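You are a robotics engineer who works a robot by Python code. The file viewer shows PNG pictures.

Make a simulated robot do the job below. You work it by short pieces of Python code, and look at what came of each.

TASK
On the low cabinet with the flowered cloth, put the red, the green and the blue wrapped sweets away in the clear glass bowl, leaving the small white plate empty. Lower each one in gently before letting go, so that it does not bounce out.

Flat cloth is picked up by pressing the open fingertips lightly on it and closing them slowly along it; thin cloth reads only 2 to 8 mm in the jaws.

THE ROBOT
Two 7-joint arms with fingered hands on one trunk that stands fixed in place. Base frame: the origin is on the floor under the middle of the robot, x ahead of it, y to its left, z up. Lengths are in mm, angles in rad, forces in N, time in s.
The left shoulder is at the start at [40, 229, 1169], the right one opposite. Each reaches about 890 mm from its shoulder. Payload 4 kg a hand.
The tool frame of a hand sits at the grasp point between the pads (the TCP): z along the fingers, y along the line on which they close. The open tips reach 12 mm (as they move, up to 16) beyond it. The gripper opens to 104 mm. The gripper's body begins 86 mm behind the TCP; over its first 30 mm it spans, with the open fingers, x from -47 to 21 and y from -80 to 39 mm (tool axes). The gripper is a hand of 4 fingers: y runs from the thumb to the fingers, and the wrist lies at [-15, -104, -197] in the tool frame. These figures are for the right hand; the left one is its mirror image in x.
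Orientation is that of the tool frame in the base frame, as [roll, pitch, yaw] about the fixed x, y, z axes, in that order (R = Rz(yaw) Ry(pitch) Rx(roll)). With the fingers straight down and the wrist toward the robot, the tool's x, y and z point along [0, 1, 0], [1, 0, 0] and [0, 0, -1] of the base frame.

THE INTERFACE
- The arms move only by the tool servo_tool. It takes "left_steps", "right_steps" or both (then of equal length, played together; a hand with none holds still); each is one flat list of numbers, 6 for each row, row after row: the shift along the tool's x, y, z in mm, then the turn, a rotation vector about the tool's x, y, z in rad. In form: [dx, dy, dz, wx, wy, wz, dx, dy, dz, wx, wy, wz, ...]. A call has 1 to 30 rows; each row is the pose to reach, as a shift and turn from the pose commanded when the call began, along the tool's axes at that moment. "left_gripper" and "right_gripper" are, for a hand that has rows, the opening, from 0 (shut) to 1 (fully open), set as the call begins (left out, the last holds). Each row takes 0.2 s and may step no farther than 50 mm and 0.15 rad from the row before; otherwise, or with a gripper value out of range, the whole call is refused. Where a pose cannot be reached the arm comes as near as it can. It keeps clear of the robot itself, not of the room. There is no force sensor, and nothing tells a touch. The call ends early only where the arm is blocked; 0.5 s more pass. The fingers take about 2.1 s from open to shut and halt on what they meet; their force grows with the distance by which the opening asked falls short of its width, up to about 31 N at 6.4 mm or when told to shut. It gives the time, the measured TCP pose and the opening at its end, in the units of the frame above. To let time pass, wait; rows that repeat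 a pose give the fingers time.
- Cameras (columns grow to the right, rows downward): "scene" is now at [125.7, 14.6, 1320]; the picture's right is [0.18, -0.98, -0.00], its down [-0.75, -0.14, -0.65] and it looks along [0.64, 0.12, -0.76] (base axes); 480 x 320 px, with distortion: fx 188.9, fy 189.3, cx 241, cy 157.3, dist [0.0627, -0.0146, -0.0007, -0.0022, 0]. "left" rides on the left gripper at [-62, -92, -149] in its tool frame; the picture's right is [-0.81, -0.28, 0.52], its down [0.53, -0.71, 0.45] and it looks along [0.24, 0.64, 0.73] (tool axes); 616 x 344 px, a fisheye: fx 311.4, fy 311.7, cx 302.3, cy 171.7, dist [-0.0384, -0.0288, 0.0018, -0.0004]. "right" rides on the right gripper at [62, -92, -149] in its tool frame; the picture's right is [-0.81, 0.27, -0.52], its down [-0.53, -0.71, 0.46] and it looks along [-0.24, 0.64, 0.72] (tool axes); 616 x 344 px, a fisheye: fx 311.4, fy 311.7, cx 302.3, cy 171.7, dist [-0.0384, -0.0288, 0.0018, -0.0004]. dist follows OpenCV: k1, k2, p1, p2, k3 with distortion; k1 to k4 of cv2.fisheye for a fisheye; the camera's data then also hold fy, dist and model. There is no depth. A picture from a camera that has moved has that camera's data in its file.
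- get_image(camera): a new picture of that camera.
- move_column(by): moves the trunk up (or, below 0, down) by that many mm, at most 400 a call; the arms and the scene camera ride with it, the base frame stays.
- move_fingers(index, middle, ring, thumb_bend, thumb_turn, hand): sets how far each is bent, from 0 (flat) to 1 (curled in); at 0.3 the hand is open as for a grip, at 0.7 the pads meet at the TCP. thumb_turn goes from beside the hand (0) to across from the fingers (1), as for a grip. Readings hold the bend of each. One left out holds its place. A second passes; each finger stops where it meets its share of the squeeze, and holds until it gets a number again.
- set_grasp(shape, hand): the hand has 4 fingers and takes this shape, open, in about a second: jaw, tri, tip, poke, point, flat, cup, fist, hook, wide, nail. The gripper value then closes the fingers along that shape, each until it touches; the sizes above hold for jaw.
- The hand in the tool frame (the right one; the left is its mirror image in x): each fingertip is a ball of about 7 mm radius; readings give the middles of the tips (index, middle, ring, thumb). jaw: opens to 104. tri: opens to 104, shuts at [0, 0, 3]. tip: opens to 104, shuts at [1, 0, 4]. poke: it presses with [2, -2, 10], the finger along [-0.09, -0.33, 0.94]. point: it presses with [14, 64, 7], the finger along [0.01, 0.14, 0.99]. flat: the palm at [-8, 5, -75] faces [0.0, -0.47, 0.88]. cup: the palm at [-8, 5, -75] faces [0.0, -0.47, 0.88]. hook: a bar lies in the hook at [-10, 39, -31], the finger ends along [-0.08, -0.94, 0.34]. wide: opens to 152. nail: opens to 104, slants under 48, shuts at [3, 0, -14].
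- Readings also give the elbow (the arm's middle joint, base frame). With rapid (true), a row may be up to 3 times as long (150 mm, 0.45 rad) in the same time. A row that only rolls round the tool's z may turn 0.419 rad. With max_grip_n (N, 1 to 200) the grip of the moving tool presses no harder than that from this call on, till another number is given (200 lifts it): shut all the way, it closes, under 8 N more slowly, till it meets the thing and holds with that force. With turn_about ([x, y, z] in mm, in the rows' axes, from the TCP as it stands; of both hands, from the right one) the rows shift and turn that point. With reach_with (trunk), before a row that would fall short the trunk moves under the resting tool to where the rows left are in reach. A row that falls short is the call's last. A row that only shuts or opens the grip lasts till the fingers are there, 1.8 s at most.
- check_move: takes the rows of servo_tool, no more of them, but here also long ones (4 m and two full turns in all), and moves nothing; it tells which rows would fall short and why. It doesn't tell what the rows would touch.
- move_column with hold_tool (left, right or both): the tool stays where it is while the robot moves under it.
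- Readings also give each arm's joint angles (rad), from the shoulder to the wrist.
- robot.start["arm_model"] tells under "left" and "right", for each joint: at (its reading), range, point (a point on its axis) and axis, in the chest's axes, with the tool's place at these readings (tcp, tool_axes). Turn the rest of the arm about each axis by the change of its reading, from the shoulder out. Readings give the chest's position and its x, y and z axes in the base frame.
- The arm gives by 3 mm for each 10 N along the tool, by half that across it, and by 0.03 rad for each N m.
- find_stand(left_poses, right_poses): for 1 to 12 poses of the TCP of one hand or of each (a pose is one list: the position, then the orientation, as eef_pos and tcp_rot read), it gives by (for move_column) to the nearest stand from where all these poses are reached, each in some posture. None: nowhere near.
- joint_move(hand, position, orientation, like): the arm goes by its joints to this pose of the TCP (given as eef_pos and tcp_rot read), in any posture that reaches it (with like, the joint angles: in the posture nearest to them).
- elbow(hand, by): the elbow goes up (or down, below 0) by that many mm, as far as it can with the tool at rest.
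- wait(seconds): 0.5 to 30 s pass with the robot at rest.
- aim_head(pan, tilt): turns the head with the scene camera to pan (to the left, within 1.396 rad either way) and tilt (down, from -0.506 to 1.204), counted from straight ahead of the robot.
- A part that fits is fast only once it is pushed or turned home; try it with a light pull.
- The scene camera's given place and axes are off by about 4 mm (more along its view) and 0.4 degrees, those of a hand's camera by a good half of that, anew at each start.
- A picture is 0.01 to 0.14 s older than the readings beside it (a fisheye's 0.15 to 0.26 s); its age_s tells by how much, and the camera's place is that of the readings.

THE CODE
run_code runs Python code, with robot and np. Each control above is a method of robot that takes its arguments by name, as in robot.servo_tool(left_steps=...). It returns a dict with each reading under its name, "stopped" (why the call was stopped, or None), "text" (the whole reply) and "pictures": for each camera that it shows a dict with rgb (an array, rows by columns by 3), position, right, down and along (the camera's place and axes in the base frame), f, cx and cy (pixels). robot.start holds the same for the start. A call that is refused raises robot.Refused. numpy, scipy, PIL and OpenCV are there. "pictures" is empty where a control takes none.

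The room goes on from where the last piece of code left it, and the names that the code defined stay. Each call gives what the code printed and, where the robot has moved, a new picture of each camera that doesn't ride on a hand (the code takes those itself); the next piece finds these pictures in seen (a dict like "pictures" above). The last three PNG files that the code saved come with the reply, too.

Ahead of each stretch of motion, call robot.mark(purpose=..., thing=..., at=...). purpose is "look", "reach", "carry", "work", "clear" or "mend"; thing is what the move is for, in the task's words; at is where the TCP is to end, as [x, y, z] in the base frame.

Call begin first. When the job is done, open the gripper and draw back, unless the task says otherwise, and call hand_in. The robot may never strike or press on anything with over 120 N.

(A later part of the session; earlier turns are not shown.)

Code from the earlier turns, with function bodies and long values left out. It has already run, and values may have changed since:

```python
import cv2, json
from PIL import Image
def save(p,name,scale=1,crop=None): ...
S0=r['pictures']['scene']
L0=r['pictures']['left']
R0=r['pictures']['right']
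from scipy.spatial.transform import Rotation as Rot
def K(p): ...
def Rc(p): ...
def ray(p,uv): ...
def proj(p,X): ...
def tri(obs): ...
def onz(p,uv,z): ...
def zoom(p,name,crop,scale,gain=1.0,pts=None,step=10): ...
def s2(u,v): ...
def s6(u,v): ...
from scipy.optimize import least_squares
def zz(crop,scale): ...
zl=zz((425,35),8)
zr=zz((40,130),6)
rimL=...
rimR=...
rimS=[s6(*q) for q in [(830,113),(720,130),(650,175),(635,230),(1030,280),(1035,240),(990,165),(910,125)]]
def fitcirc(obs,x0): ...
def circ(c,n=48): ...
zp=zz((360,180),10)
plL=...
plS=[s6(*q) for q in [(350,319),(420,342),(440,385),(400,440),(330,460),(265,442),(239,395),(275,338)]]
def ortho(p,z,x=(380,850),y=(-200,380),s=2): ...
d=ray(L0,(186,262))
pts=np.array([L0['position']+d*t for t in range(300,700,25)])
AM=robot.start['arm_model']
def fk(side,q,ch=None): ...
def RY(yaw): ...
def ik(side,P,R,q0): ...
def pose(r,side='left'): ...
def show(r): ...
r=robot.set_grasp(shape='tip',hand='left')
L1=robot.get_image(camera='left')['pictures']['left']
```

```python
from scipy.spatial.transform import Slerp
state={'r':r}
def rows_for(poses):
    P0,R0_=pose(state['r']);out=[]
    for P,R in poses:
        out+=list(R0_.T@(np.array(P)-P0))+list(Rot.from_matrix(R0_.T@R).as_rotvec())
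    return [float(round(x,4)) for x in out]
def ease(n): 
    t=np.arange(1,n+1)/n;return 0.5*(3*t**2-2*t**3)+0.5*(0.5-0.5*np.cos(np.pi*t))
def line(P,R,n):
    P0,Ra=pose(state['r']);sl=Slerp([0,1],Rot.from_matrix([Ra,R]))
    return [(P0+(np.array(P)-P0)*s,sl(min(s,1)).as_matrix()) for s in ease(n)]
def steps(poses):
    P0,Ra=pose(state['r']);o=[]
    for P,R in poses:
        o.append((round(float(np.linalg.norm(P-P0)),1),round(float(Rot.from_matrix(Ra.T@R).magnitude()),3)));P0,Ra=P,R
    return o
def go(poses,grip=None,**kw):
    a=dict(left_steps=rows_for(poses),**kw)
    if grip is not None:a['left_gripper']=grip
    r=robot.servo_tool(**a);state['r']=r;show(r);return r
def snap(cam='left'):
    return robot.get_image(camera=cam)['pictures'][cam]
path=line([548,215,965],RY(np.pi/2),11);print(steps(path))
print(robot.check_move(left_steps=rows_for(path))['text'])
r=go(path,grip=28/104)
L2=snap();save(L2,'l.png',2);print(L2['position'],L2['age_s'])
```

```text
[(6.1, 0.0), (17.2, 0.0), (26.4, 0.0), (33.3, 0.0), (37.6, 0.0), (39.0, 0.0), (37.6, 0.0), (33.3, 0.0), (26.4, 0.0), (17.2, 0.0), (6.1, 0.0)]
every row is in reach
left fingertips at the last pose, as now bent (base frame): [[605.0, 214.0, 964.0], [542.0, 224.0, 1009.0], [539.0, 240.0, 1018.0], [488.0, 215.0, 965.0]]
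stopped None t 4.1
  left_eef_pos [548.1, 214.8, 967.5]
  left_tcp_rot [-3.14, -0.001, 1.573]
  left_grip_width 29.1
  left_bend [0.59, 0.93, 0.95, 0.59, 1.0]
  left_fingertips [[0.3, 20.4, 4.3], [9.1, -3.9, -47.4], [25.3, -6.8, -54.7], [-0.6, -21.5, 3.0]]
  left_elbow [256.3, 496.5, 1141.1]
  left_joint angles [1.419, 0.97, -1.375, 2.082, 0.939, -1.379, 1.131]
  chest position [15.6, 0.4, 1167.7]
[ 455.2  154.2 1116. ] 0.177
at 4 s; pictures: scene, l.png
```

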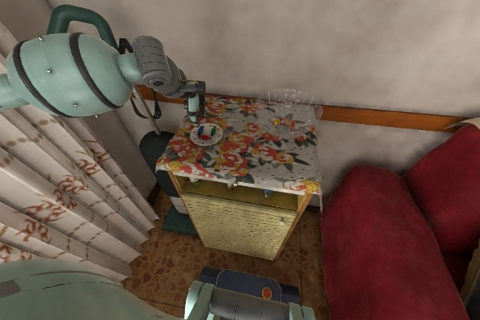

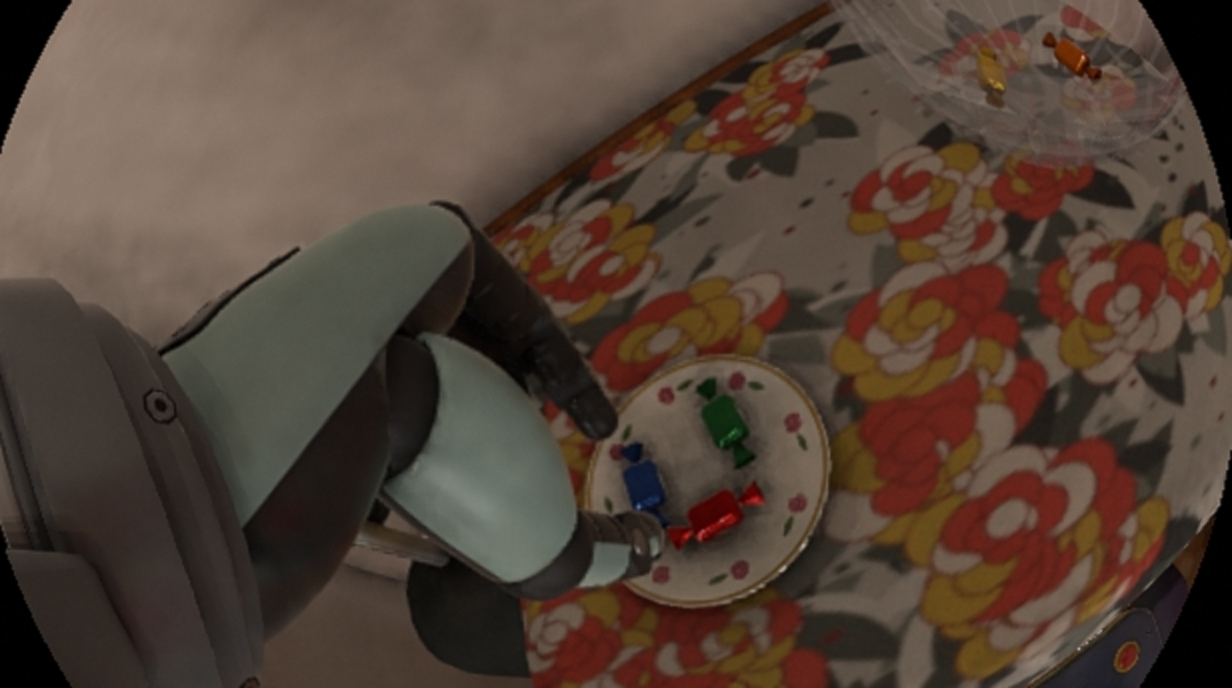

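```python
r=robot.get_image(camera='left');L2=r['pictures']['left'];print(L2['position'])
zoom(L2,'l.png',(285,170,425,310),8,1.8)
for z in range(871,890,1):
    a=ortho(L0,z,(460,720),(60,140),1).astype(float);b=ortho(L2,z,(460,720),(60,140),1).astype(float);c=ortho(R0,z,(460,720),(60,140),1).astype(float);d=ortho(S0,z,(460,720),(60,140),1).astype(float)
    f=lambda a,b:np.corrcoef((a[...,0]-a[...,2]).ravel(),(b[...,0]-b[...,2]).ravel())[0,1].round(3)
    print(z,f(a,b),f(b,c),f(b,d))
def orthog(p,z,x,y,s,gain=1.7):
    im=np.clip(ortho(p,z,x,y,s)*gain,0,255).astype(np.uint8).copy()
    for X in range((x[0]//10+1)*10,x[1],10):
        v=int((x[1]-X)*s);cv2.line(im,(0,v),(10,v),(0,255,255),1);cv2.putText(im,str(X),(12,v+4),0,.4,(0,255,255),1)
    for Y in range((y[0]//10+1)*10,y[1],10):
        u=int((y[1]-Y)*s);cv2.line(im,(u,0),(u,10),(0,255,255),1);cv2.putText(im,str(Y),(u-12,22),0,.4,(0,255,255),1)
    return im
Image.fromarray(np.hstack([orthog(p,890,(505,625),(155,275),6) for p in (L0,L2)])).save('o.png')
```

```text
[ 455.2  154.2 1116. ]
871 0.963 0.769 0.667
872 0.966 0.789 0.691
873 0.968 0.807 0.715
874 0.97 0.822 0.739
875 0.971 0.836 0.764
876 0.973 0.845 0.788
877 0.974 0.852 0.812
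878 0.975 0.855 0.834
879 0.976 0.853 0.855
880 0.976 0.848 0.874
881 0.976 0.837 0.892
882 0.975 0.823 0.906
883 0.974 0.805 0.918
884 0.972 0.784 0.926
885 0.969 0.761 0.931
886 0.966 0.735 0.934
887 0.963 0.71 0.932
888 0.959 0.684 0.928
889 0.955 0.657 0.92
at 4 s; pictures: l.png, o.png
```

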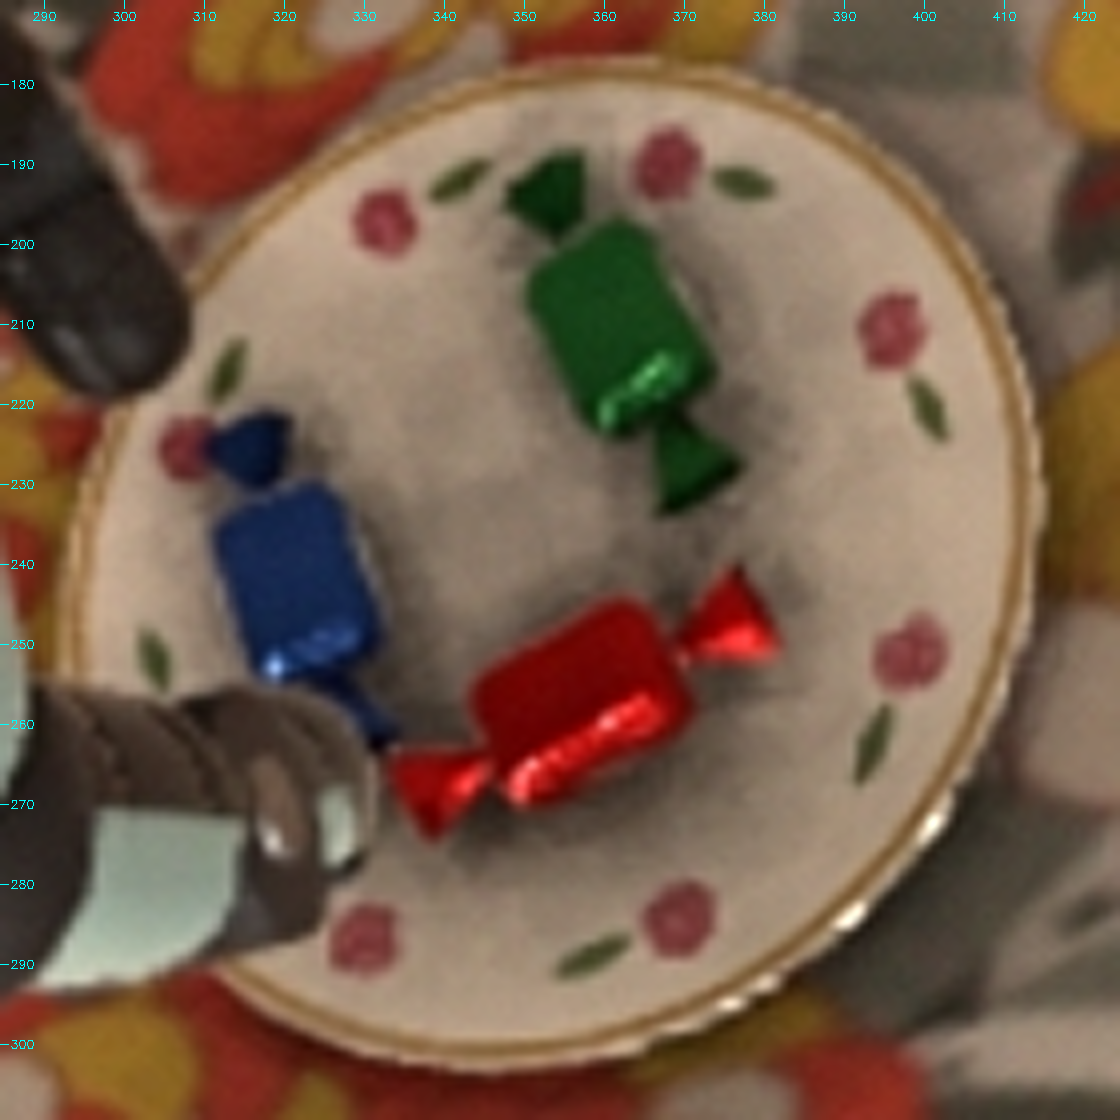

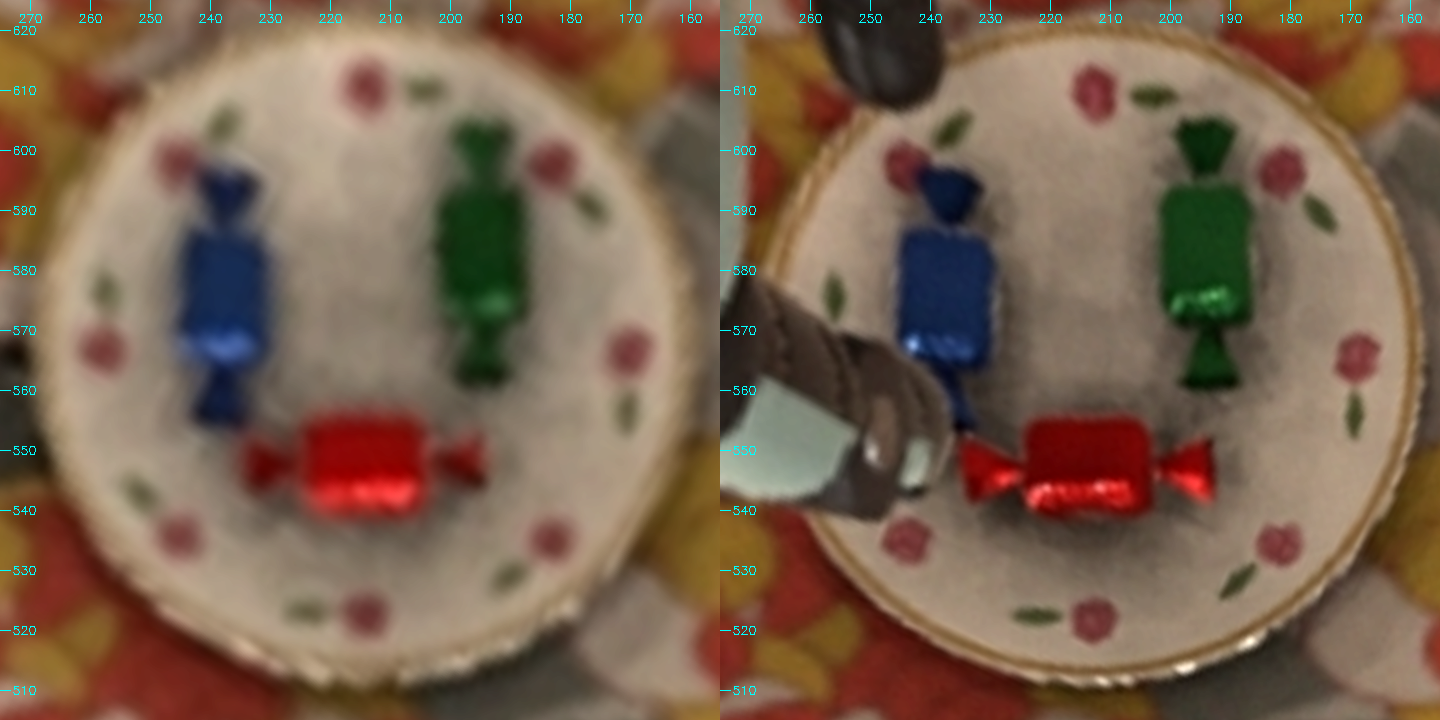

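```python
def tips(r):
    P,R=pose(r);return np.array([P+R@np.array(t) for t in r['left_fingertips']])
T=tips(state['r']);print(T.round(1),proj(L2,T).round(1))
def ballpts(p,c,rad=7,n=20):
    d=c-p['position'];d/=np.linalg.norm(d);u=np.cross(d,[0,0,1]);u/=np.linalg.norm(u);v=np.cross(d,u)
    return np.array([c+rad*(np.cos(a)*u+np.sin(a)*v) for a in np.linspace(0,2*np.pi,n,endpoint=False)])
zoom(L2,'l.png',(265,180,365,300),9,2.2,np.vstack([ballpts(L2,T[0]),ballpts(L2,T[3])]))
z2=zz((285,170),8)
# flower dots on the plate
fl2=[z2(*q) for q in [(385,223),(668,163),(892,330),(910,652),(679,918),(364,938)]]
fl0=[zp(*q) for q in [(352,228),(536,191),(681,294),(702,485),(573,644),(376,676)]]
for a,b in zip(fl2,fl0): print(tri([(L2,a),(L0,b)]))
print('red',tri([(L2,z2(581,703)),(L0,zp(508,523)),(R0,s2(10,370))]))
print('green',tri([(L2,z2(620,328)),(L0,zp(518,294)),(R0,s2(37,351))]))
print('blue',tri([(L2,z2(297,585)),(L0,zp(321,461)),(R0,s2(13,334))]))
for z in (886,888,890,892): print(z,onz(L2,z2(581,703),z).round(1),onz(L2,z2(620,328),z).round(1),onz(L2,z2(297,585),z).round(1))
print('yellow',tri([(L2,s2(991,74)),(L0,zl(465,645)),(R0,zr(431,478)),(S0,s6(760,315))]))
print('orange',tri([(L2,s2(1071,57)),(L0,zl(667,581)),(R0,zr(548,636)),(S0,s6(856,331))]))
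zoom(L2,'l2.png',(400,0,616,110),6,1.8)
```

```text
[[ 568.5  215.1  963.2]
 [ 544.3  223.8 1014.9]
 [ 541.3  240.  1022.2]
 [ 526.6  214.2  964.5]] [[300.  203.8]
 [243.1 211.3]
 [210.2 226.3]
 [320.3 259.2]]
(array([614.1, 214.2, 883.3]), [[0.0, -0.1], [-0.0, 0.1]])
(array([602.6, 182.4, 880. ]), [[-0.0, 0.1], [0.0, -0.1]])
(array([572.2, 169.6, 876.1]), [[-0.0, -0.0], [0.0, 0.0]])
(array([538.2, 182.9, 880.1]), [[-0.1, -0.2], [0.1, 0.1]])
(array([523.9, 214.2, 884.8]), [[-0.4, -0.5], [0.2, 0.2]])
(array([537.5, 246.1, 884.2]), [[-0.2, -0.3], [0.1, 0.2]])
red (array([548.5, 214.5, 887.8]), [[-0.7, -0.3], [-0.1, -0.1], [0.0, 0.5]])
green (array([583.6, 194.7, 890.1]), [[-1.6, -0.8], [-0.5, -0.3], [-0.0, 1.4]])
blue (array([576.5, 238.1, 888. ]), [[-0.2, -0.3], [-0.3, -0.1], [-0.0, 0.4]])
886 [548.7 214.5 886. ] [584.4 194.4 886. ] [577.1 238.8 886. ]
888 [547.9 214.  888. ] [583.3 194.1 888. ] [576.1 238.1 888. ]
890 [547.  213.5 890. ] [582.2 193.7 890. ] [575.  237.3 890. ]
892 [546.2 212.9 892. ] [581.  193.4 892. ] [574.  236.6 892. ]
yellow (array([649.9, -11.7, 907.9]), [[-2.4, -0.1], [-0.7, -0.5], [-1.2, 1.4], [1.0, 0.1]])
orange (array([631. , -63. , 912.2]), [[-2.8, -4.0], [-1.0, -1.3], [-2.0, 0.8], [0.6, 1.8]])
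at 4 s; pictures: l.png, l2.png
```

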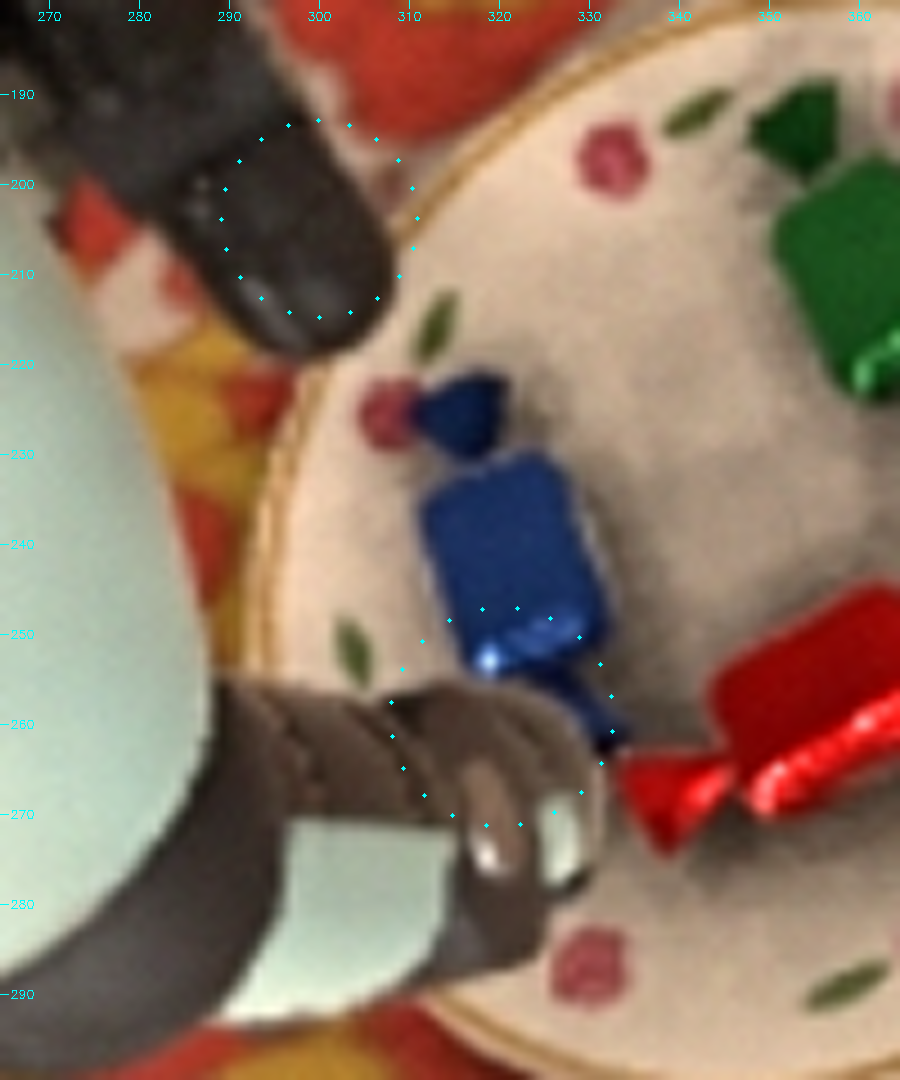

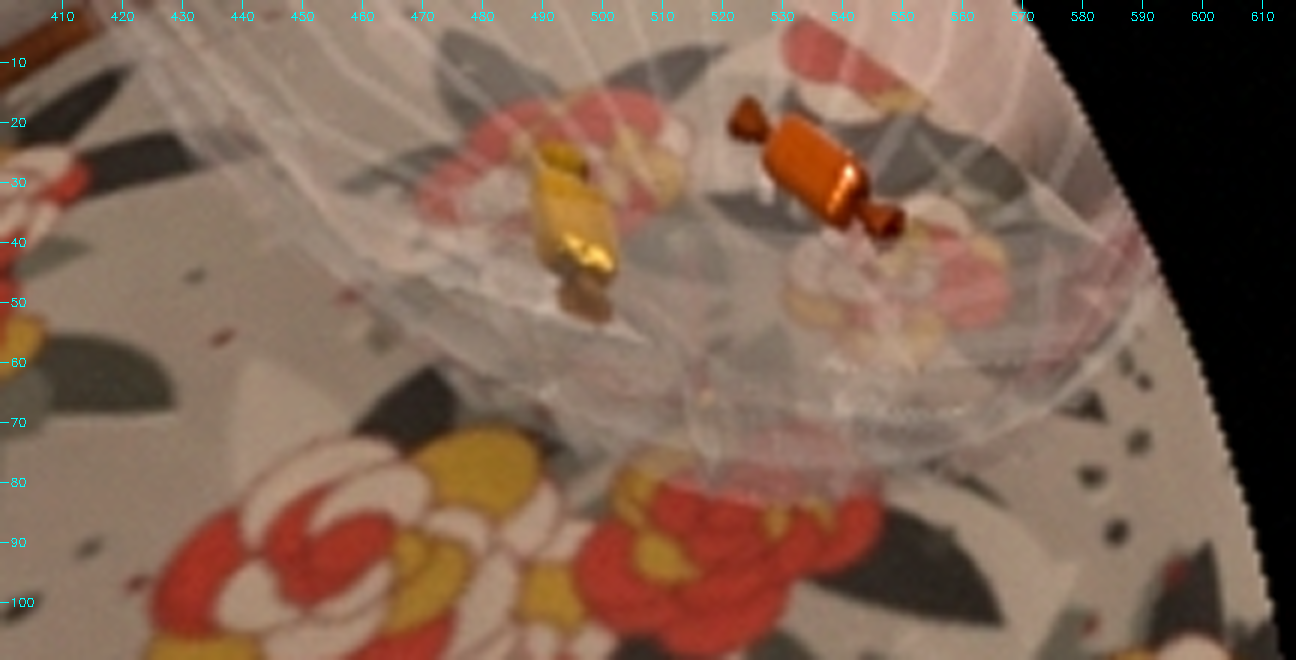

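```python
def tipsS(r,side):
    P,R=pose(r,side);return np.array([P+R@np.array(t) for t in r[side+'_fingertips']])
TL=tipsS(robot.start,'left');TR=tipsS(robot.start,'right')
print(proj(L0,TL).round(1),proj(R0,TR).round(1))
def zarr(p,crop,scale,gain,pts):
    zoom(p,'/tmp/t.png',crop,scale,gain,pts);return np.array(Image.open('/tmp/t.png'))
a=zarr(L0,(245,130,325,200),7,2.2,np.vstack([ballpts(L0,t) for t in TL]))
b=zarr(R0,(281,130,361,200),7,2.2,np.vstack([ballpts(R0,t) for t in TR]))
c=zarr(L0,(295,274,375,344),7,2.2,np.vstack([ballpts(L0,t) for t in TL]))
d=zarr(R0,(231,274,311,344),7,2.2,np.vstack([ballpts(R0,t) for t in TR]))
Image.fromarray(np.vstack([np.hstack([a,b]),np.hstack([c,d])])).save('l.png')
```

```text
[[291.3 157.9]
 [273.  171.5]
 [250.8 180.4]
 [338.6 320.2]] [[313.7 158.5]
 [331.9 171.4]
 [353.5 180.5]
 [267.2 321.8]]
at 4 s; pictures: t.png, l.png
```

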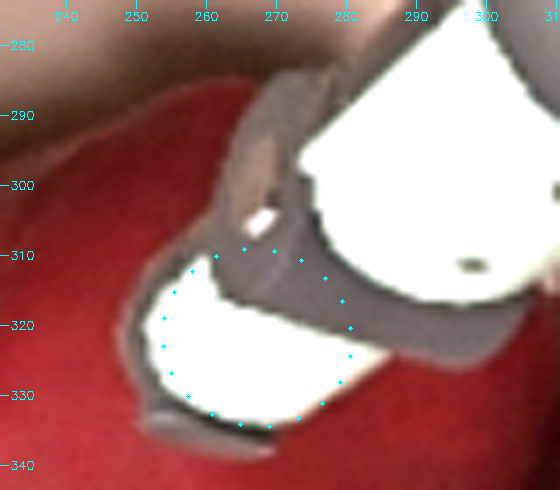

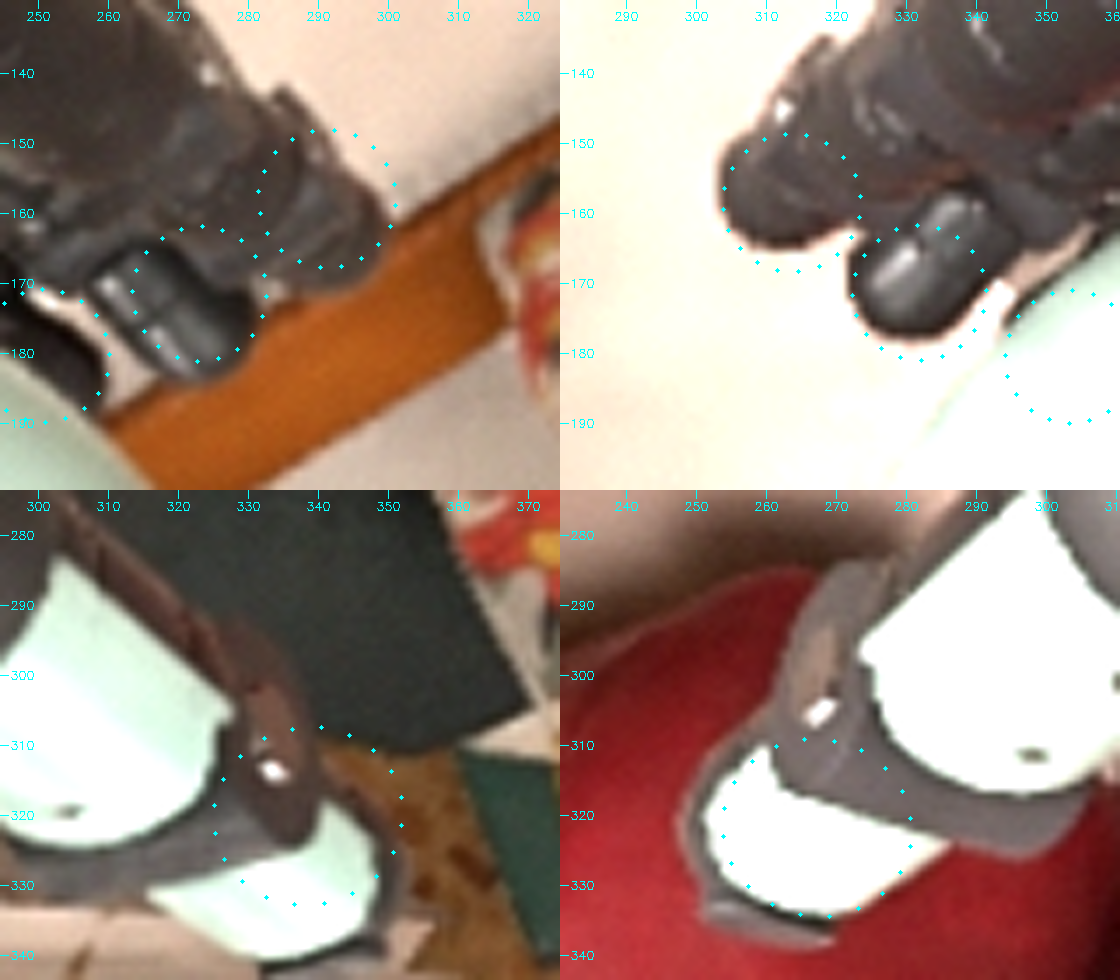

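```python
def feat(im): 
    im=im.astype(np.float32);g=np.dstack([im[...,0]-im[...,1],im[...,1]-im[...,2],im.mean(2)]);return g
def matches(ref,others,z=880,xr=(430,800),yr=(-140,320),step=22,half=16,search=10):
    X=(380,850);Y=(-200,380);s=2
    A=feat(ortho(ref,z,X,Y,s));Bs={k:feat(ortho(p,z,X,Y,s)) for k,p in others.items()}
    out=[]
    for x in range(xr[0]+10,xr[1]-10,step):
        for y in range(yr[0]+10,yr[1]-10,step):
            if np.hypot(x-566,y-214)<80 or np.hypot(x-670,y+50)<160: continue
            v=(X[1]-x)*s;u=(Y[1]-y)*s;h=half*s;S_=search*s
            t=A[v-h:v+h+1,u-h:u+h+1]
            if t[...,:2].std((0,1)).max()<8: continue
            o={}
            for k,B in Bs.items():
                m=cv2.matchTemplate(B[v-h-S_:v+h+S_+1,u-h-S_:u+h+S_+1],t,cv2.TM_CCOEFF_NORMED)
                _,mx,_,(i,j)=cv2.minMaxLoc(m)
                if mx<0.85 or i in(0,2*S_) or j in (0,2*S_): continue
                di=(m[j,i-1]-m[j,i+1])/(2*(m[j,i-1]-2*m[j,i]+m[j,i+1]));dj=(m[j-1,i]-m[j+1,i])/(2*(m[j-1,i]-2*m[j,i]+m[j+1,i]))
                o[k]=proj(others[k],[x-(j+dj-S_)/s,y-(i+di-S_)/s,z])[0]
            if o: out.append((proj(ref,[x,y,z])[0],o))
    return out
views={'L2':L2,'R0':R0,'S0':S0};camof={'L0':0,'L1':0,'L2':0,'R0':1,'S0':2}
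M=matches(L0,views);print(len(M),{k:sum(k in o for _,o in M) for k in views})
def adj(p,x):
    q=dict(p);R=Rc(p);q['position']=p['position']+R@x[:3];R=R@Rot.from_rotvec(x[3:6]).as_matrix()
    q['right'],q['down'],q['along']=R.T;return q
tipobs=[(L2,0,T[0],(298.6,209.3),1.5),(L0,0,TL[1],(272.3,175.5),1.5),(L0,0,TL[0],(290.5,163),1.5),(R0,1,TR[1],(331,169.8),1.5),(R0,1,TR[0],(312.5,156.5),1.5)]
def resid(x):
    c=[x[0:6],x[6:12],x[12:18]];z=x[18];o=[]
    l0=adj(L0,c[0]);V={k:adj(p,c[camof[k]]) for k,p in views.items()}
    Ps=np.array([onz(l0,uv,z) for uv,_ in M])
    for k in V:
        idx=[i for i,(_,ob) in enumerate(M) if k in ob]
        o+=list(((proj(V[k],Ps[idx])-np.array([M[i][1][k] for i in idx]))/0.8).ravel())
    for p,ci,X,uv,sg in tipobs: o+=list((proj(adj(p,c[ci]),X)[0]-uv)/sg)
    # thumb highlight: same point of the hand in both
    hp=x[19:22];Pl,Rl=pose(robot.start,'left');Pr,Rr=pose(robot.start,'right')
    o+=list((proj(l0,TL[3]+Rl@hp)[0]-(333.3,313.5))/1.0)+list((proj(V['R0'],TR[3]+Rr@(hp*[-1,1,1]))[0]-(267.7,305))/1.0)+list(hp/10)
    o+=list(c[0][:3]/2)+list(c[0][3:]/0.004)+list(c[1][:3]/2)+list(c[1][3:]/0.004)+list(c[2][:3]/np.array([3,3,5]))+list(c[2][3:]/0.006)
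    return np.array(o)
s=least_squares(resid,np.r_[np.zeros(18),880,0,0,0],loss='soft_l1',x_scale=np.r_[[1,1,1,.003,.003,.003]*3,1,1,1,1])
np.set_printoptions(suppress=True,linewidth=150)
print(s.x.round(4));print(s.fun[-35:].round(1),np.median(abs(s.fun)))
cov=np.linalg.inv(s.jac.T@s.jac);print(np.sqrt(np.diag(cov)).round(3))
CL,CR,CS=s.x[0:6],s.x[6:12],s.x[12:18]
l0,l2,r0,s0=adj(L0,CL),adj(L2,CL),adj(R0,CR),adj(S0,CS)
print('red',tri([(l2,z2(581,703)),(l0,zp(508,523)),(r0,s2(10,370)),(s0,s6(328,406))]))
print('green',tri([(l2,z2(620,328)),(l0,zp(518,294)),(r0,s2(37,351)),(s0,s6(380,367))]))
print('blue',tri([(l2,z2(297,585)),(l0,zp(321,461)),(r0,s2(13,334)),(s0,s6(303,368))]))
print('yellow',tri([(l2,s2(991,74)),(l0,zl(465,645)),(r0,zr(431,478)),(s0,s6(760,315))]))
print('orange',tri([(l2,s2(1071,57)),(l0,zl(667,581)),(r0,zr(548,636)),(s0,s6(856,331))]))
print(fitcirc([(l0,rimL),(r0,rimR),(s0,rimS)],[640,-35,970,100]))
print(fitcirc([(l0,plL),(s0,plS)],[570,215,895,55]))
```

```text
105 {'L2': 67, 'R0': 83, 'S0': 101}
[ -0.4695  -3.5715   2.2862  -0.0021   0.005   -0.0037   1.0747   0.7206   0.3774  -0.0047   0.0027  -0.0008   1.6131   0.3202  -1.5788  -0.0016
   0.0069   0.0011 878.59    -1.586    7.5577  -2.447 ]
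[ 0.3 -0.1 -0.3  0.1 -0.1 -0.6 -0.9 -0.6 -0.8 -0.3  0.4 -0.3  0.4  0.3 -0.2  0.8 -0.2 -0.2 -1.8  1.1 -0.5  1.3 -0.9  0.5  0.4  0.2 -1.2  0.7 -0.2
  0.5  0.1 -0.3 -0.3  1.2  0.2] 0.09466866664588736
[0.498 0.598 1.445 0.001 0.    0.002 0.86  0.933 1.61  0.003 0.002 0.002 2.371 1.719 2.014 0.003 0.004 0.003 1.328 3.799 2.599 9.293]
red (array([549.3, 210.7, 890.7]), [[0.7, 0.4], [0.1, -0.1], [-0.2, -0.8], [0.2, 0.2]])
green (array([584.3, 191.3, 892. ]), [[-0.1, -0.2], [-0.3, -0.1], [-0.2, 0.1], [0.1, 0.1]])
blue (array([577.1, 234.2, 890.3]), [[1.0, 0.2], [-0.0, -0.0], [-0.2, -0.7], [0.1, 0.1]])
yellow (array([652.1, -15.7, 906.7]), [[0.1, 0.9], [-0.1, -0.1], [-0.1, 0.2], [0.2, -0.2]])
orange (array([633.2, -67.3, 911.1]), [[-0.5, -2.8], [-0.4, -0.8], [-0.7, -0.6], [-0.2, 1.4]])
(array([634.6, -40.5, 985.1,  98.3]), array([ 0.8,  1.1, -1.9, -2.2, -1.2,  0.1,  1.4,  1.2,  0.5,  1.2, -2.8, -5.3,  0.4,  3.3,  0.5,  0.2,  0.5,  1. ,  0.3, -0.9, -0.9, -2.1, -1.3,
        0.5,  1.3,  0.5, -0.6,  0.8, -3.8, -1.2,  1.9,  1.1, -0.5,  2.4,  3.6]))
(array([569.3, 211. , 888.9,  55.9]), array([-0.6, -0.5, -0.9, -0.5,  0.1, -0.5, -0.3, -0.3, -1. , -1.2, -0. ,  0.5,  1.3, -0.1, -0.2,  0.8,  2. ,  0.6, -0.9,  1.9]))
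at 4 s; pictures: none, as the robot has not moved
```

```python
def descend(P,R,n):
    P0,Ra=pose(state['r']);P=np.array(P,float);sl=Slerp([0,1],Rot.from_matrix([Ra,R]));o=[]
    for s in ease(n):
        h=min(1,s/0.6);o.append((np.r_[P0[:2]+(P-P0)[:2]*h,P0[2]+(P[2]-P0[2])*s],sl(h).as_matrix()))
    return o
robot.mark(purpose='reach',thing='red wrapped sweet',at=[549.5,211,896.5])
r=go(descend([549.6,211,896.5],RY(np.pi/2),6),grip=24/104)
L3=snap();l3=adj(L3,CL);T=tips(r);print(T.round(1))
zoom(l3,'l.png',(250,160,400,310),7,2.0,np.vstack([ballpts(l3,T[0]),ballpts(l3,T[3]),[[549.3,210.7,890.7],[584.3,191.3,892]]]))
```

```text
stopped None t 5.7
  left_eef_pos [548.5, 210.9, 899.1]
  left_tcp_rot [3.14, -0.001, 1.573]
  left_grip_width 22.3
  left_bend [0.6, 0.93, 0.95, 0.62, 1.0]
  left_fingertips [[0.4, 19.3, 3.7], [9.1, -3.9, -47.4], [24.7, -7.0, -55.2], [-0.2, -19.3, 3.4]]
  left_elbow [256.7, 487.3, 1112.2]
  left_joint angles [1.285, 0.949, -1.435, 2.049, 0.775, -1.276, 1.185]
  chest position [14.5, -0.6, 1171.2]
[[567.8 211.3 895.4]
 [544.5 219.9 946.5]
 [541.4 235.5 954.3]
 [529.2 210.7 895.7]]
at 6 s; pictures: scene, l.png
```

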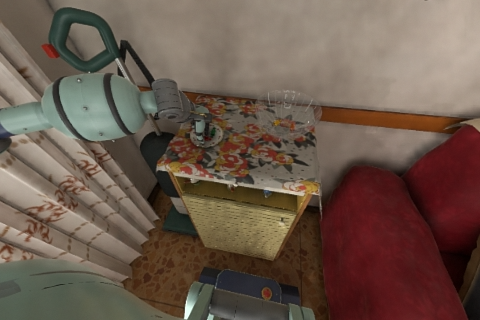

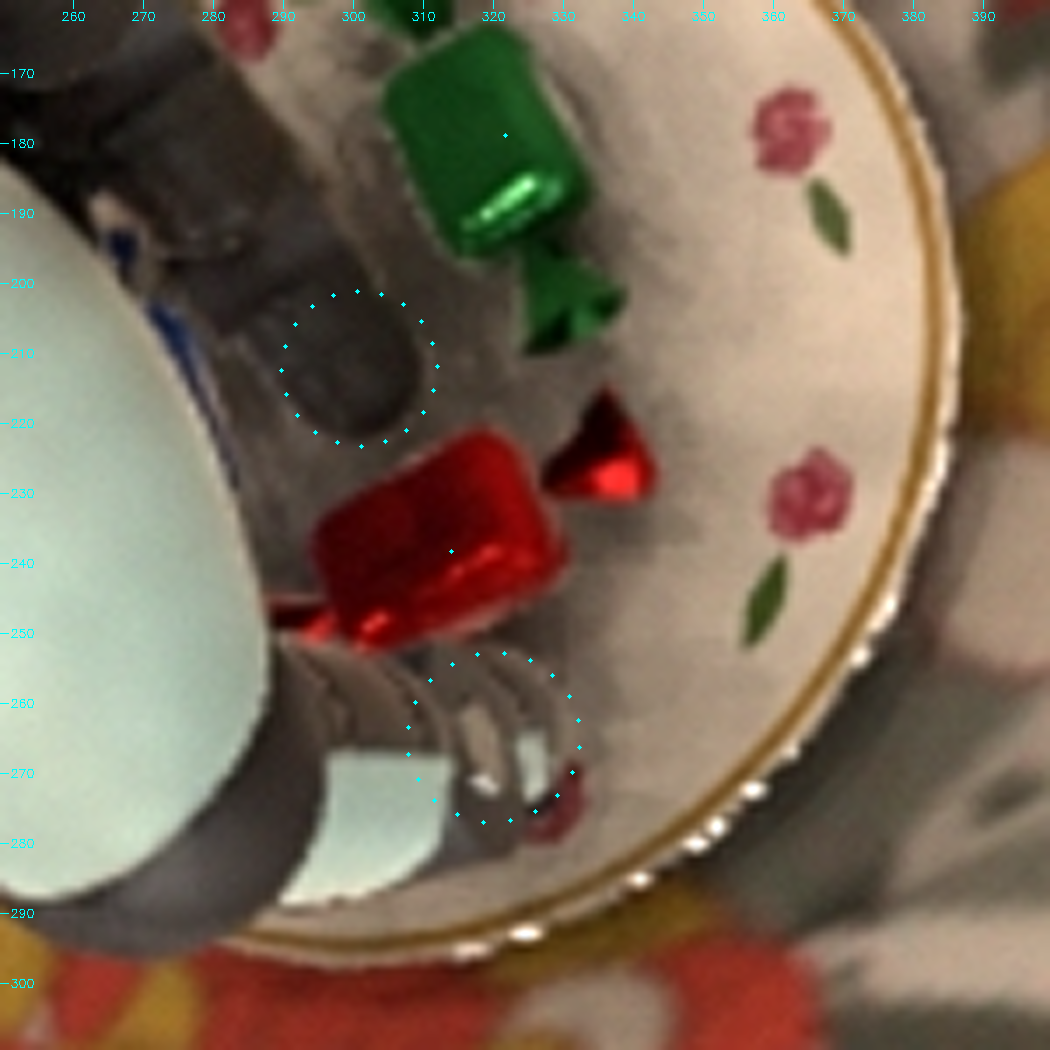

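```python
print(robot.check_move(left_steps=[0,0,0,0,0,0])['text'])
L3=snap();l3=adj(L3,CL);print(L3['position'])
save(L3,'l.png',2)
z3=zz((250,160),7)
print('red',tri([(l3,z3(440,540)),(l2,z2(581,703)),(l0,zp(508,523)),(r0,s2(10,370)),(s0,s6(328,406))]))
print('green',tri([(l3,z3(486,140)),(l2,z2(620,328)),(l0,zp(518,294)),(r0,s2(37,351)),(s0,s6(380,367))]))
print('fl',tri([(l3,z3(791,131)),(l2,z2(910,652)),(l0,zp(702,485))]))
print('fl',tri([(l3,z3(811,495)),(l2,z2(679,918)),(l0,zp(573,644))]))
print('fl',tri([(l3,z3(791,131)),(l2,z2(892,330)),(l0,zp(681,294))]))
print('fl',tri([(l3,z3(811,495)),(l2,z2(910,652)),(l0,zp(702,485))]))
for z in range(872,888,1):
    a=ortho(l3,z,(470,620),(60,140),1).astype(float);b=ortho(l2,z,(470,620),(60,140),1).astype(float);c=ortho(l0,z,(470,620),(60,140),1).astype(float)
    f=lambda a,b:np.corrcoef((a[...,0]-a[...,2]).ravel(),(b[...,0]-b[...,2]).ravel())[0,1].round(3)
    print(z,f(a,b),f(a,c))
Image.fromarray(np.hstack([orthog(p,890,(505,625),(150,270),6) for p in (l2,l3)])).save('o.png')
```

```text
every row is in reach
left fingertips at the last pose, as now bent (base frame): [[567.0, 212.0, 892.0], [544.0, 221.0, 943.0], [541.0, 237.0, 952.0], [529.0, 212.0, 893.0]]
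[ 456.7  150.7 1048.2]
red (array([549.4, 210.7, 891.2]), [[1.2, 1.5], [0.5, 0.1], [0.0, -0.2], [-0.2, -1.0], [0.2, 0.1]])
green (array([584.3, 191.6, 892.2]), [[2.2, -0.5], [-0.5, -0.1], [-0.5, -0.0], [-0.3, -0.0], [0.0, 0.0]])
fl (array([513.4, 170.3, 964.2]), [[-22.7, 29.2], [0.1, -2.8], [5.2, -5.8]])
fl (array([523.5, 197.8, 905.3]), [[-30.0, 29.6], [9.4, -9.2], [5.5, -5.9]])
fl (array([567.2, 167. , 893. ]), [[0.5, -0.4], [-0.4, 0.3], [0.0, 0.0]])
fl (array([537.4, 179.7, 890.2]), [[0.2, -0.1], [0.0, 0.5], [-0.1, -0.2]])
872 0.857 0.883
873 0.866 0.891
874 0.875 0.897
875 0.882 0.902
876 0.889 0.906
877 0.896 0.909
878 0.901 0.911
879 0.906 0.912
880 0.91 0.912
881 0.913 0.91
882 0.915 0.906
883 0.916 0.902
884 0.916 0.895
885 0.915 0.888
886 0.913 0.879
887 0.91 0.868
at 6 s; pictures: scene, l.png, o.png
```

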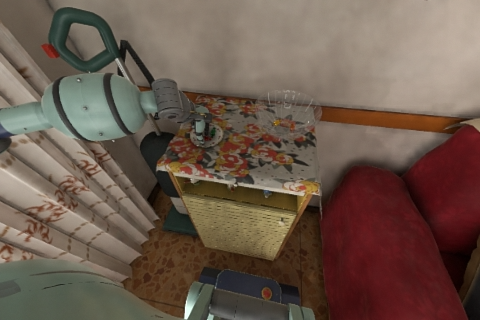

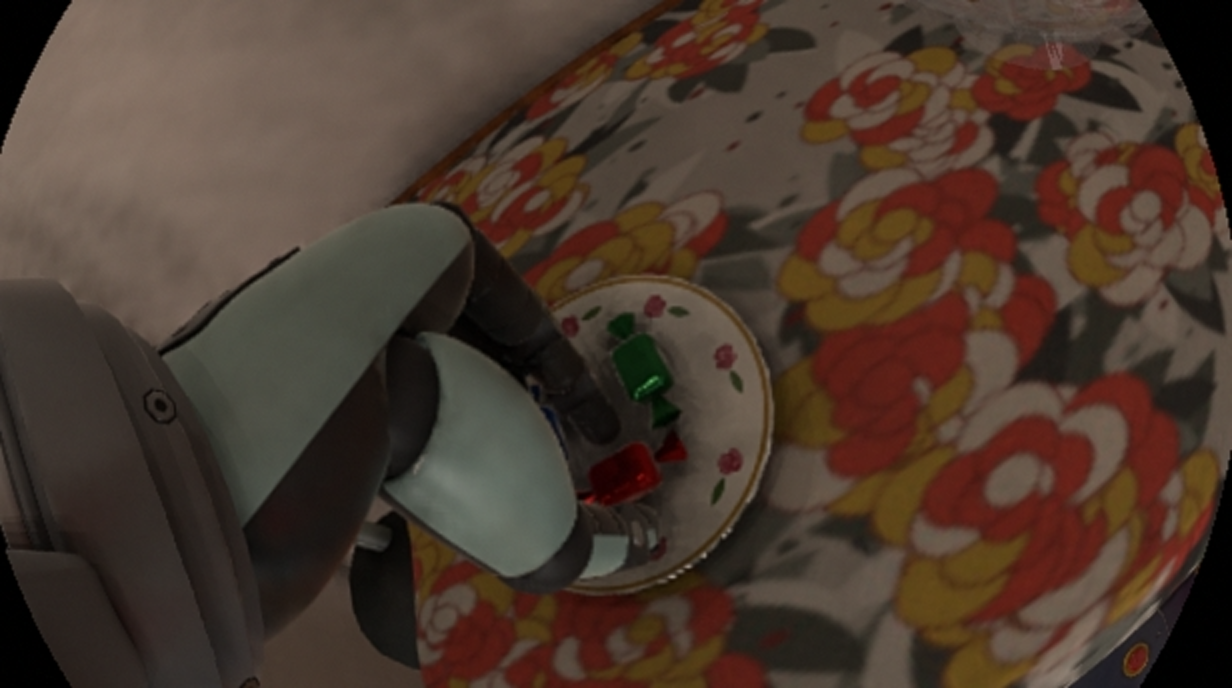

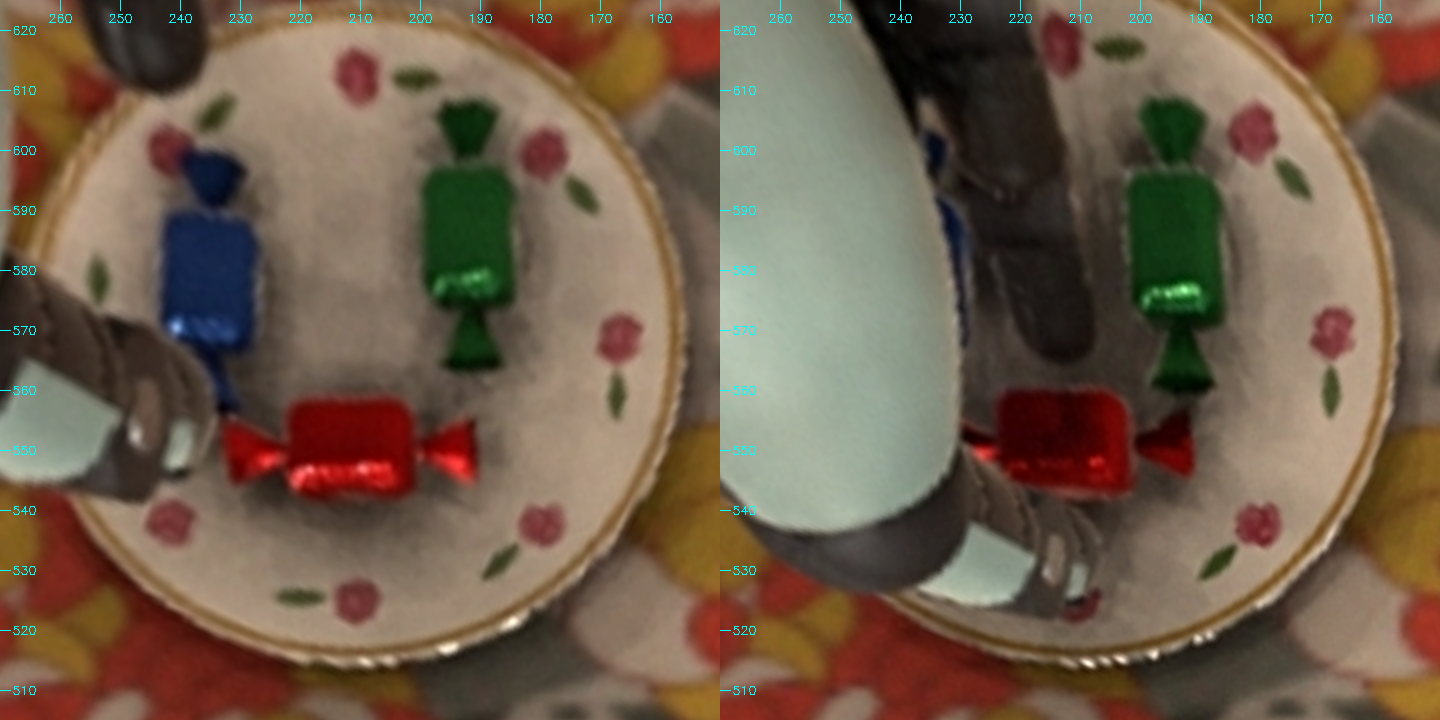

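```python
r=robot.servo_tool(left_steps=[0,0,-1.5,0,0,0]*3,left_gripper=0,max_grip_n=6);state['r']=r;show(r)
L4=snap();l4=adj(L4,CL);T=tips(r);print(T.round(1))
zoom(l4,'l.png',(250,130,400,310),6,2.0,np.vstack([ballpts(l4,T[0]),ballpts(l4,T[3])]))
Image.fromarray(np.hstack([orthog(p,890,(505,625),(150,270),6) for p in (l2,l4)])).save('o.png')
```

```text
stopped None t 6.9
  left_eef_pos [547.5, 211.0, 899.0]
  left_tcp_rot [-3.14, -0.001, 1.573]
  left_grip_width 14.1
  left_bend [0.65, 0.94, 0.97, 0.64, 1.0]
  left_fingertips [[-0.7, 13.6, 4.5], [9.1, -3.3, -49.7], [25.3, -6.8, -59.0], [1.0, -14.0, 2.0]]
  left_elbow [256.7, 487.3, 1112.2]
  left_joint angles [1.283, 0.949, -1.435, 2.049, 0.773, -1.276, 1.187]
  chest position [15.4, -0.4, 1170.5]
[[561.1 210.3 894.5]
 [544.3 220.  948.7]
 [540.7 236.2 958. ]
 [533.5 212.  897. ]]
at 7 s; pictures: scene, l.png, o.png
```

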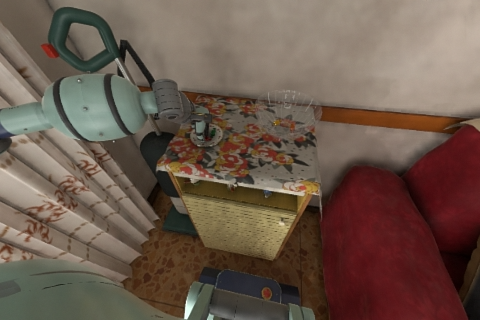

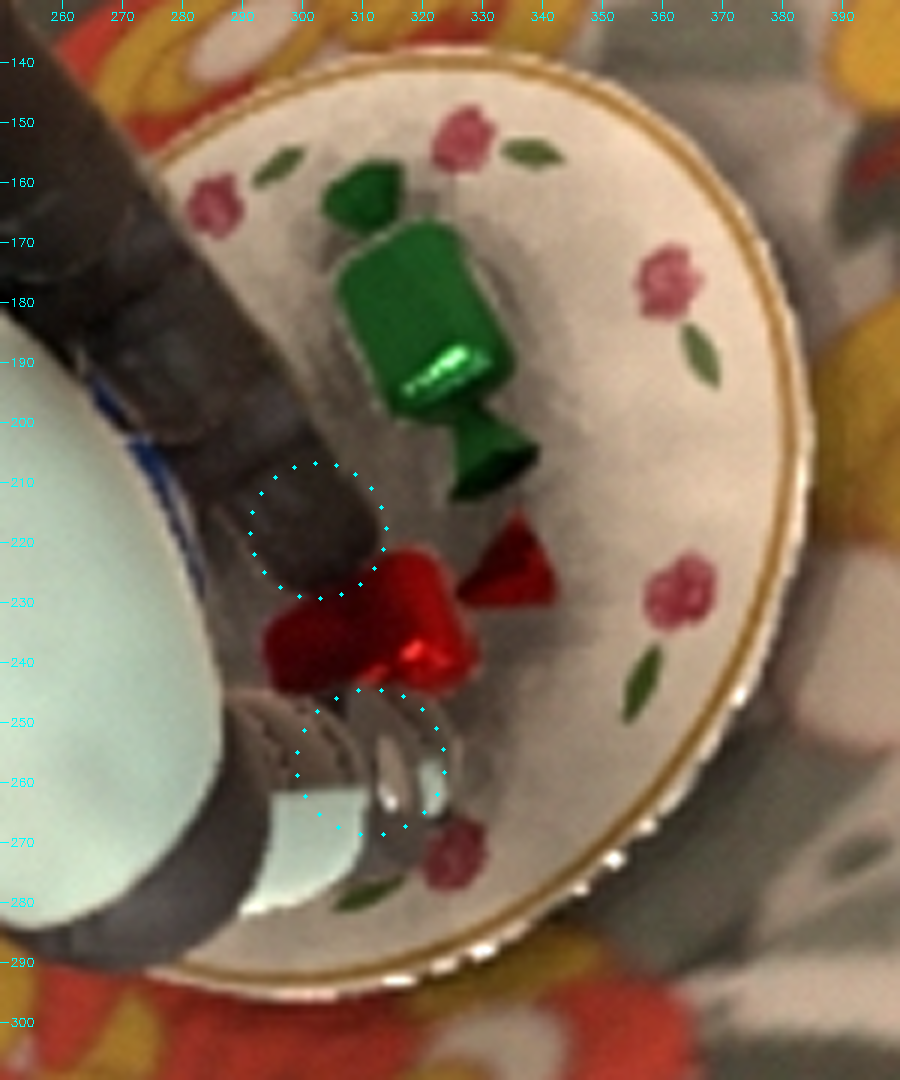

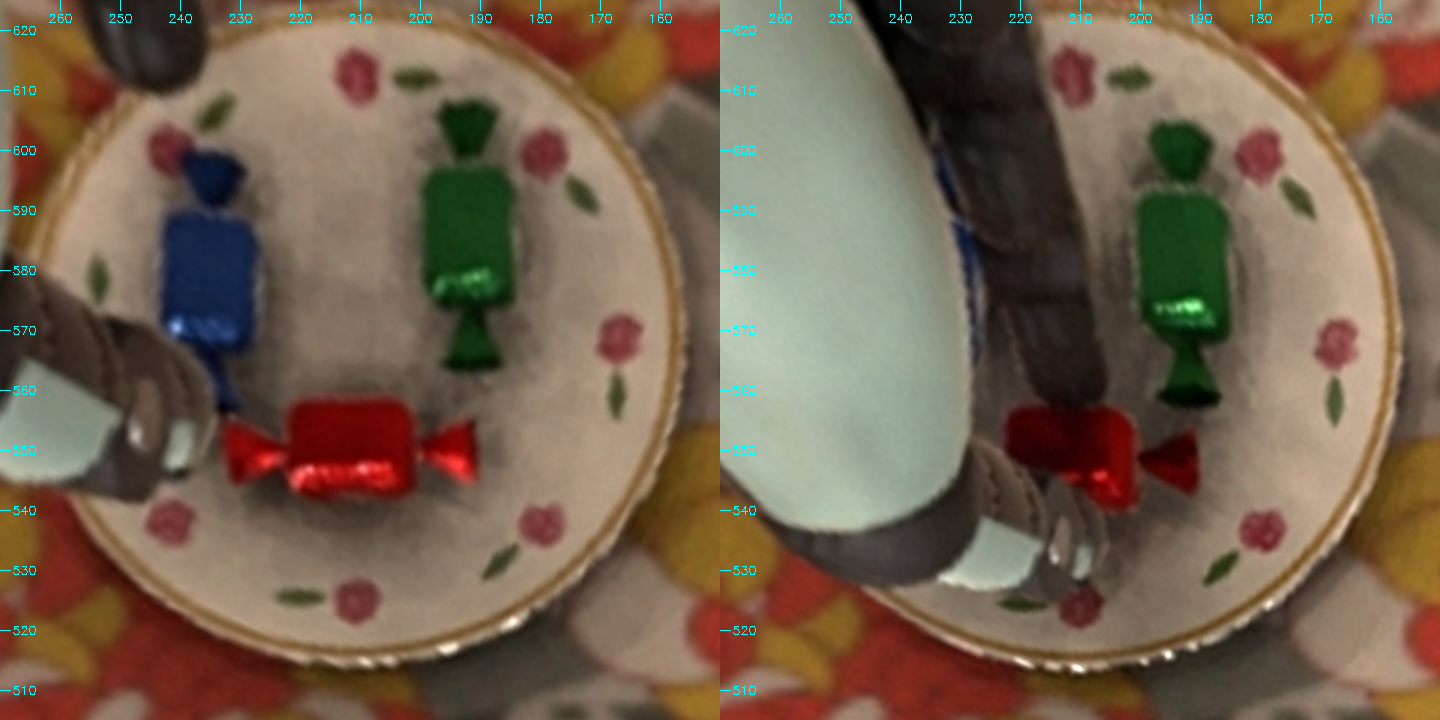

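```python
robot.mark(purpose='carry',thing='red wrapped sweet',at=[625,-35,912])
r=robot.servo_tool(left_steps=[0,0,-4,0,0,0, 0,0,-12,0,0,0, 0,0,-24,0,0,0, 0,0,-36,0,0,0]);state['r']=r;show(r)
L5=snap();l5=adj(L5,CL);T=tips(r);print(T.round(1))
zoom(l5,'l.png',(250,130,420,310),6,2.0,np.vstack([ballpts(l5,T[0]),ballpts(l5,T[3])]))
```

```text
stopped None t 8.1
  left_eef_pos [547.0, 211.6, 933.8]
  left_tcp_rot [-3.14, -0.001, 1.573]
  left_grip_width 12.3
  left_bend [0.65, 0.98, 1.0, 0.65, 1.0]
  left_fingertips [[-0.7, 13.6, 4.5], [7.7, -2.7, -54.9], [25.4, -4.9, -62.4], [-0.3, -13.8, 2.8]]
  left_elbow [257.8, 492.8, 1126.6]
  left_joint angles [1.335, 0.958, -1.393, 2.073, 0.848, -1.335, 1.159]
  chest position [15.6, -0.4, 1170.5]
[[560.6 210.9 929.3]
 [544.4 219.2 988.7]
 [542.1 236.9 996.2]
 [533.2 211.3 931. ]]
at 8 s; pictures: scene, l.png
```

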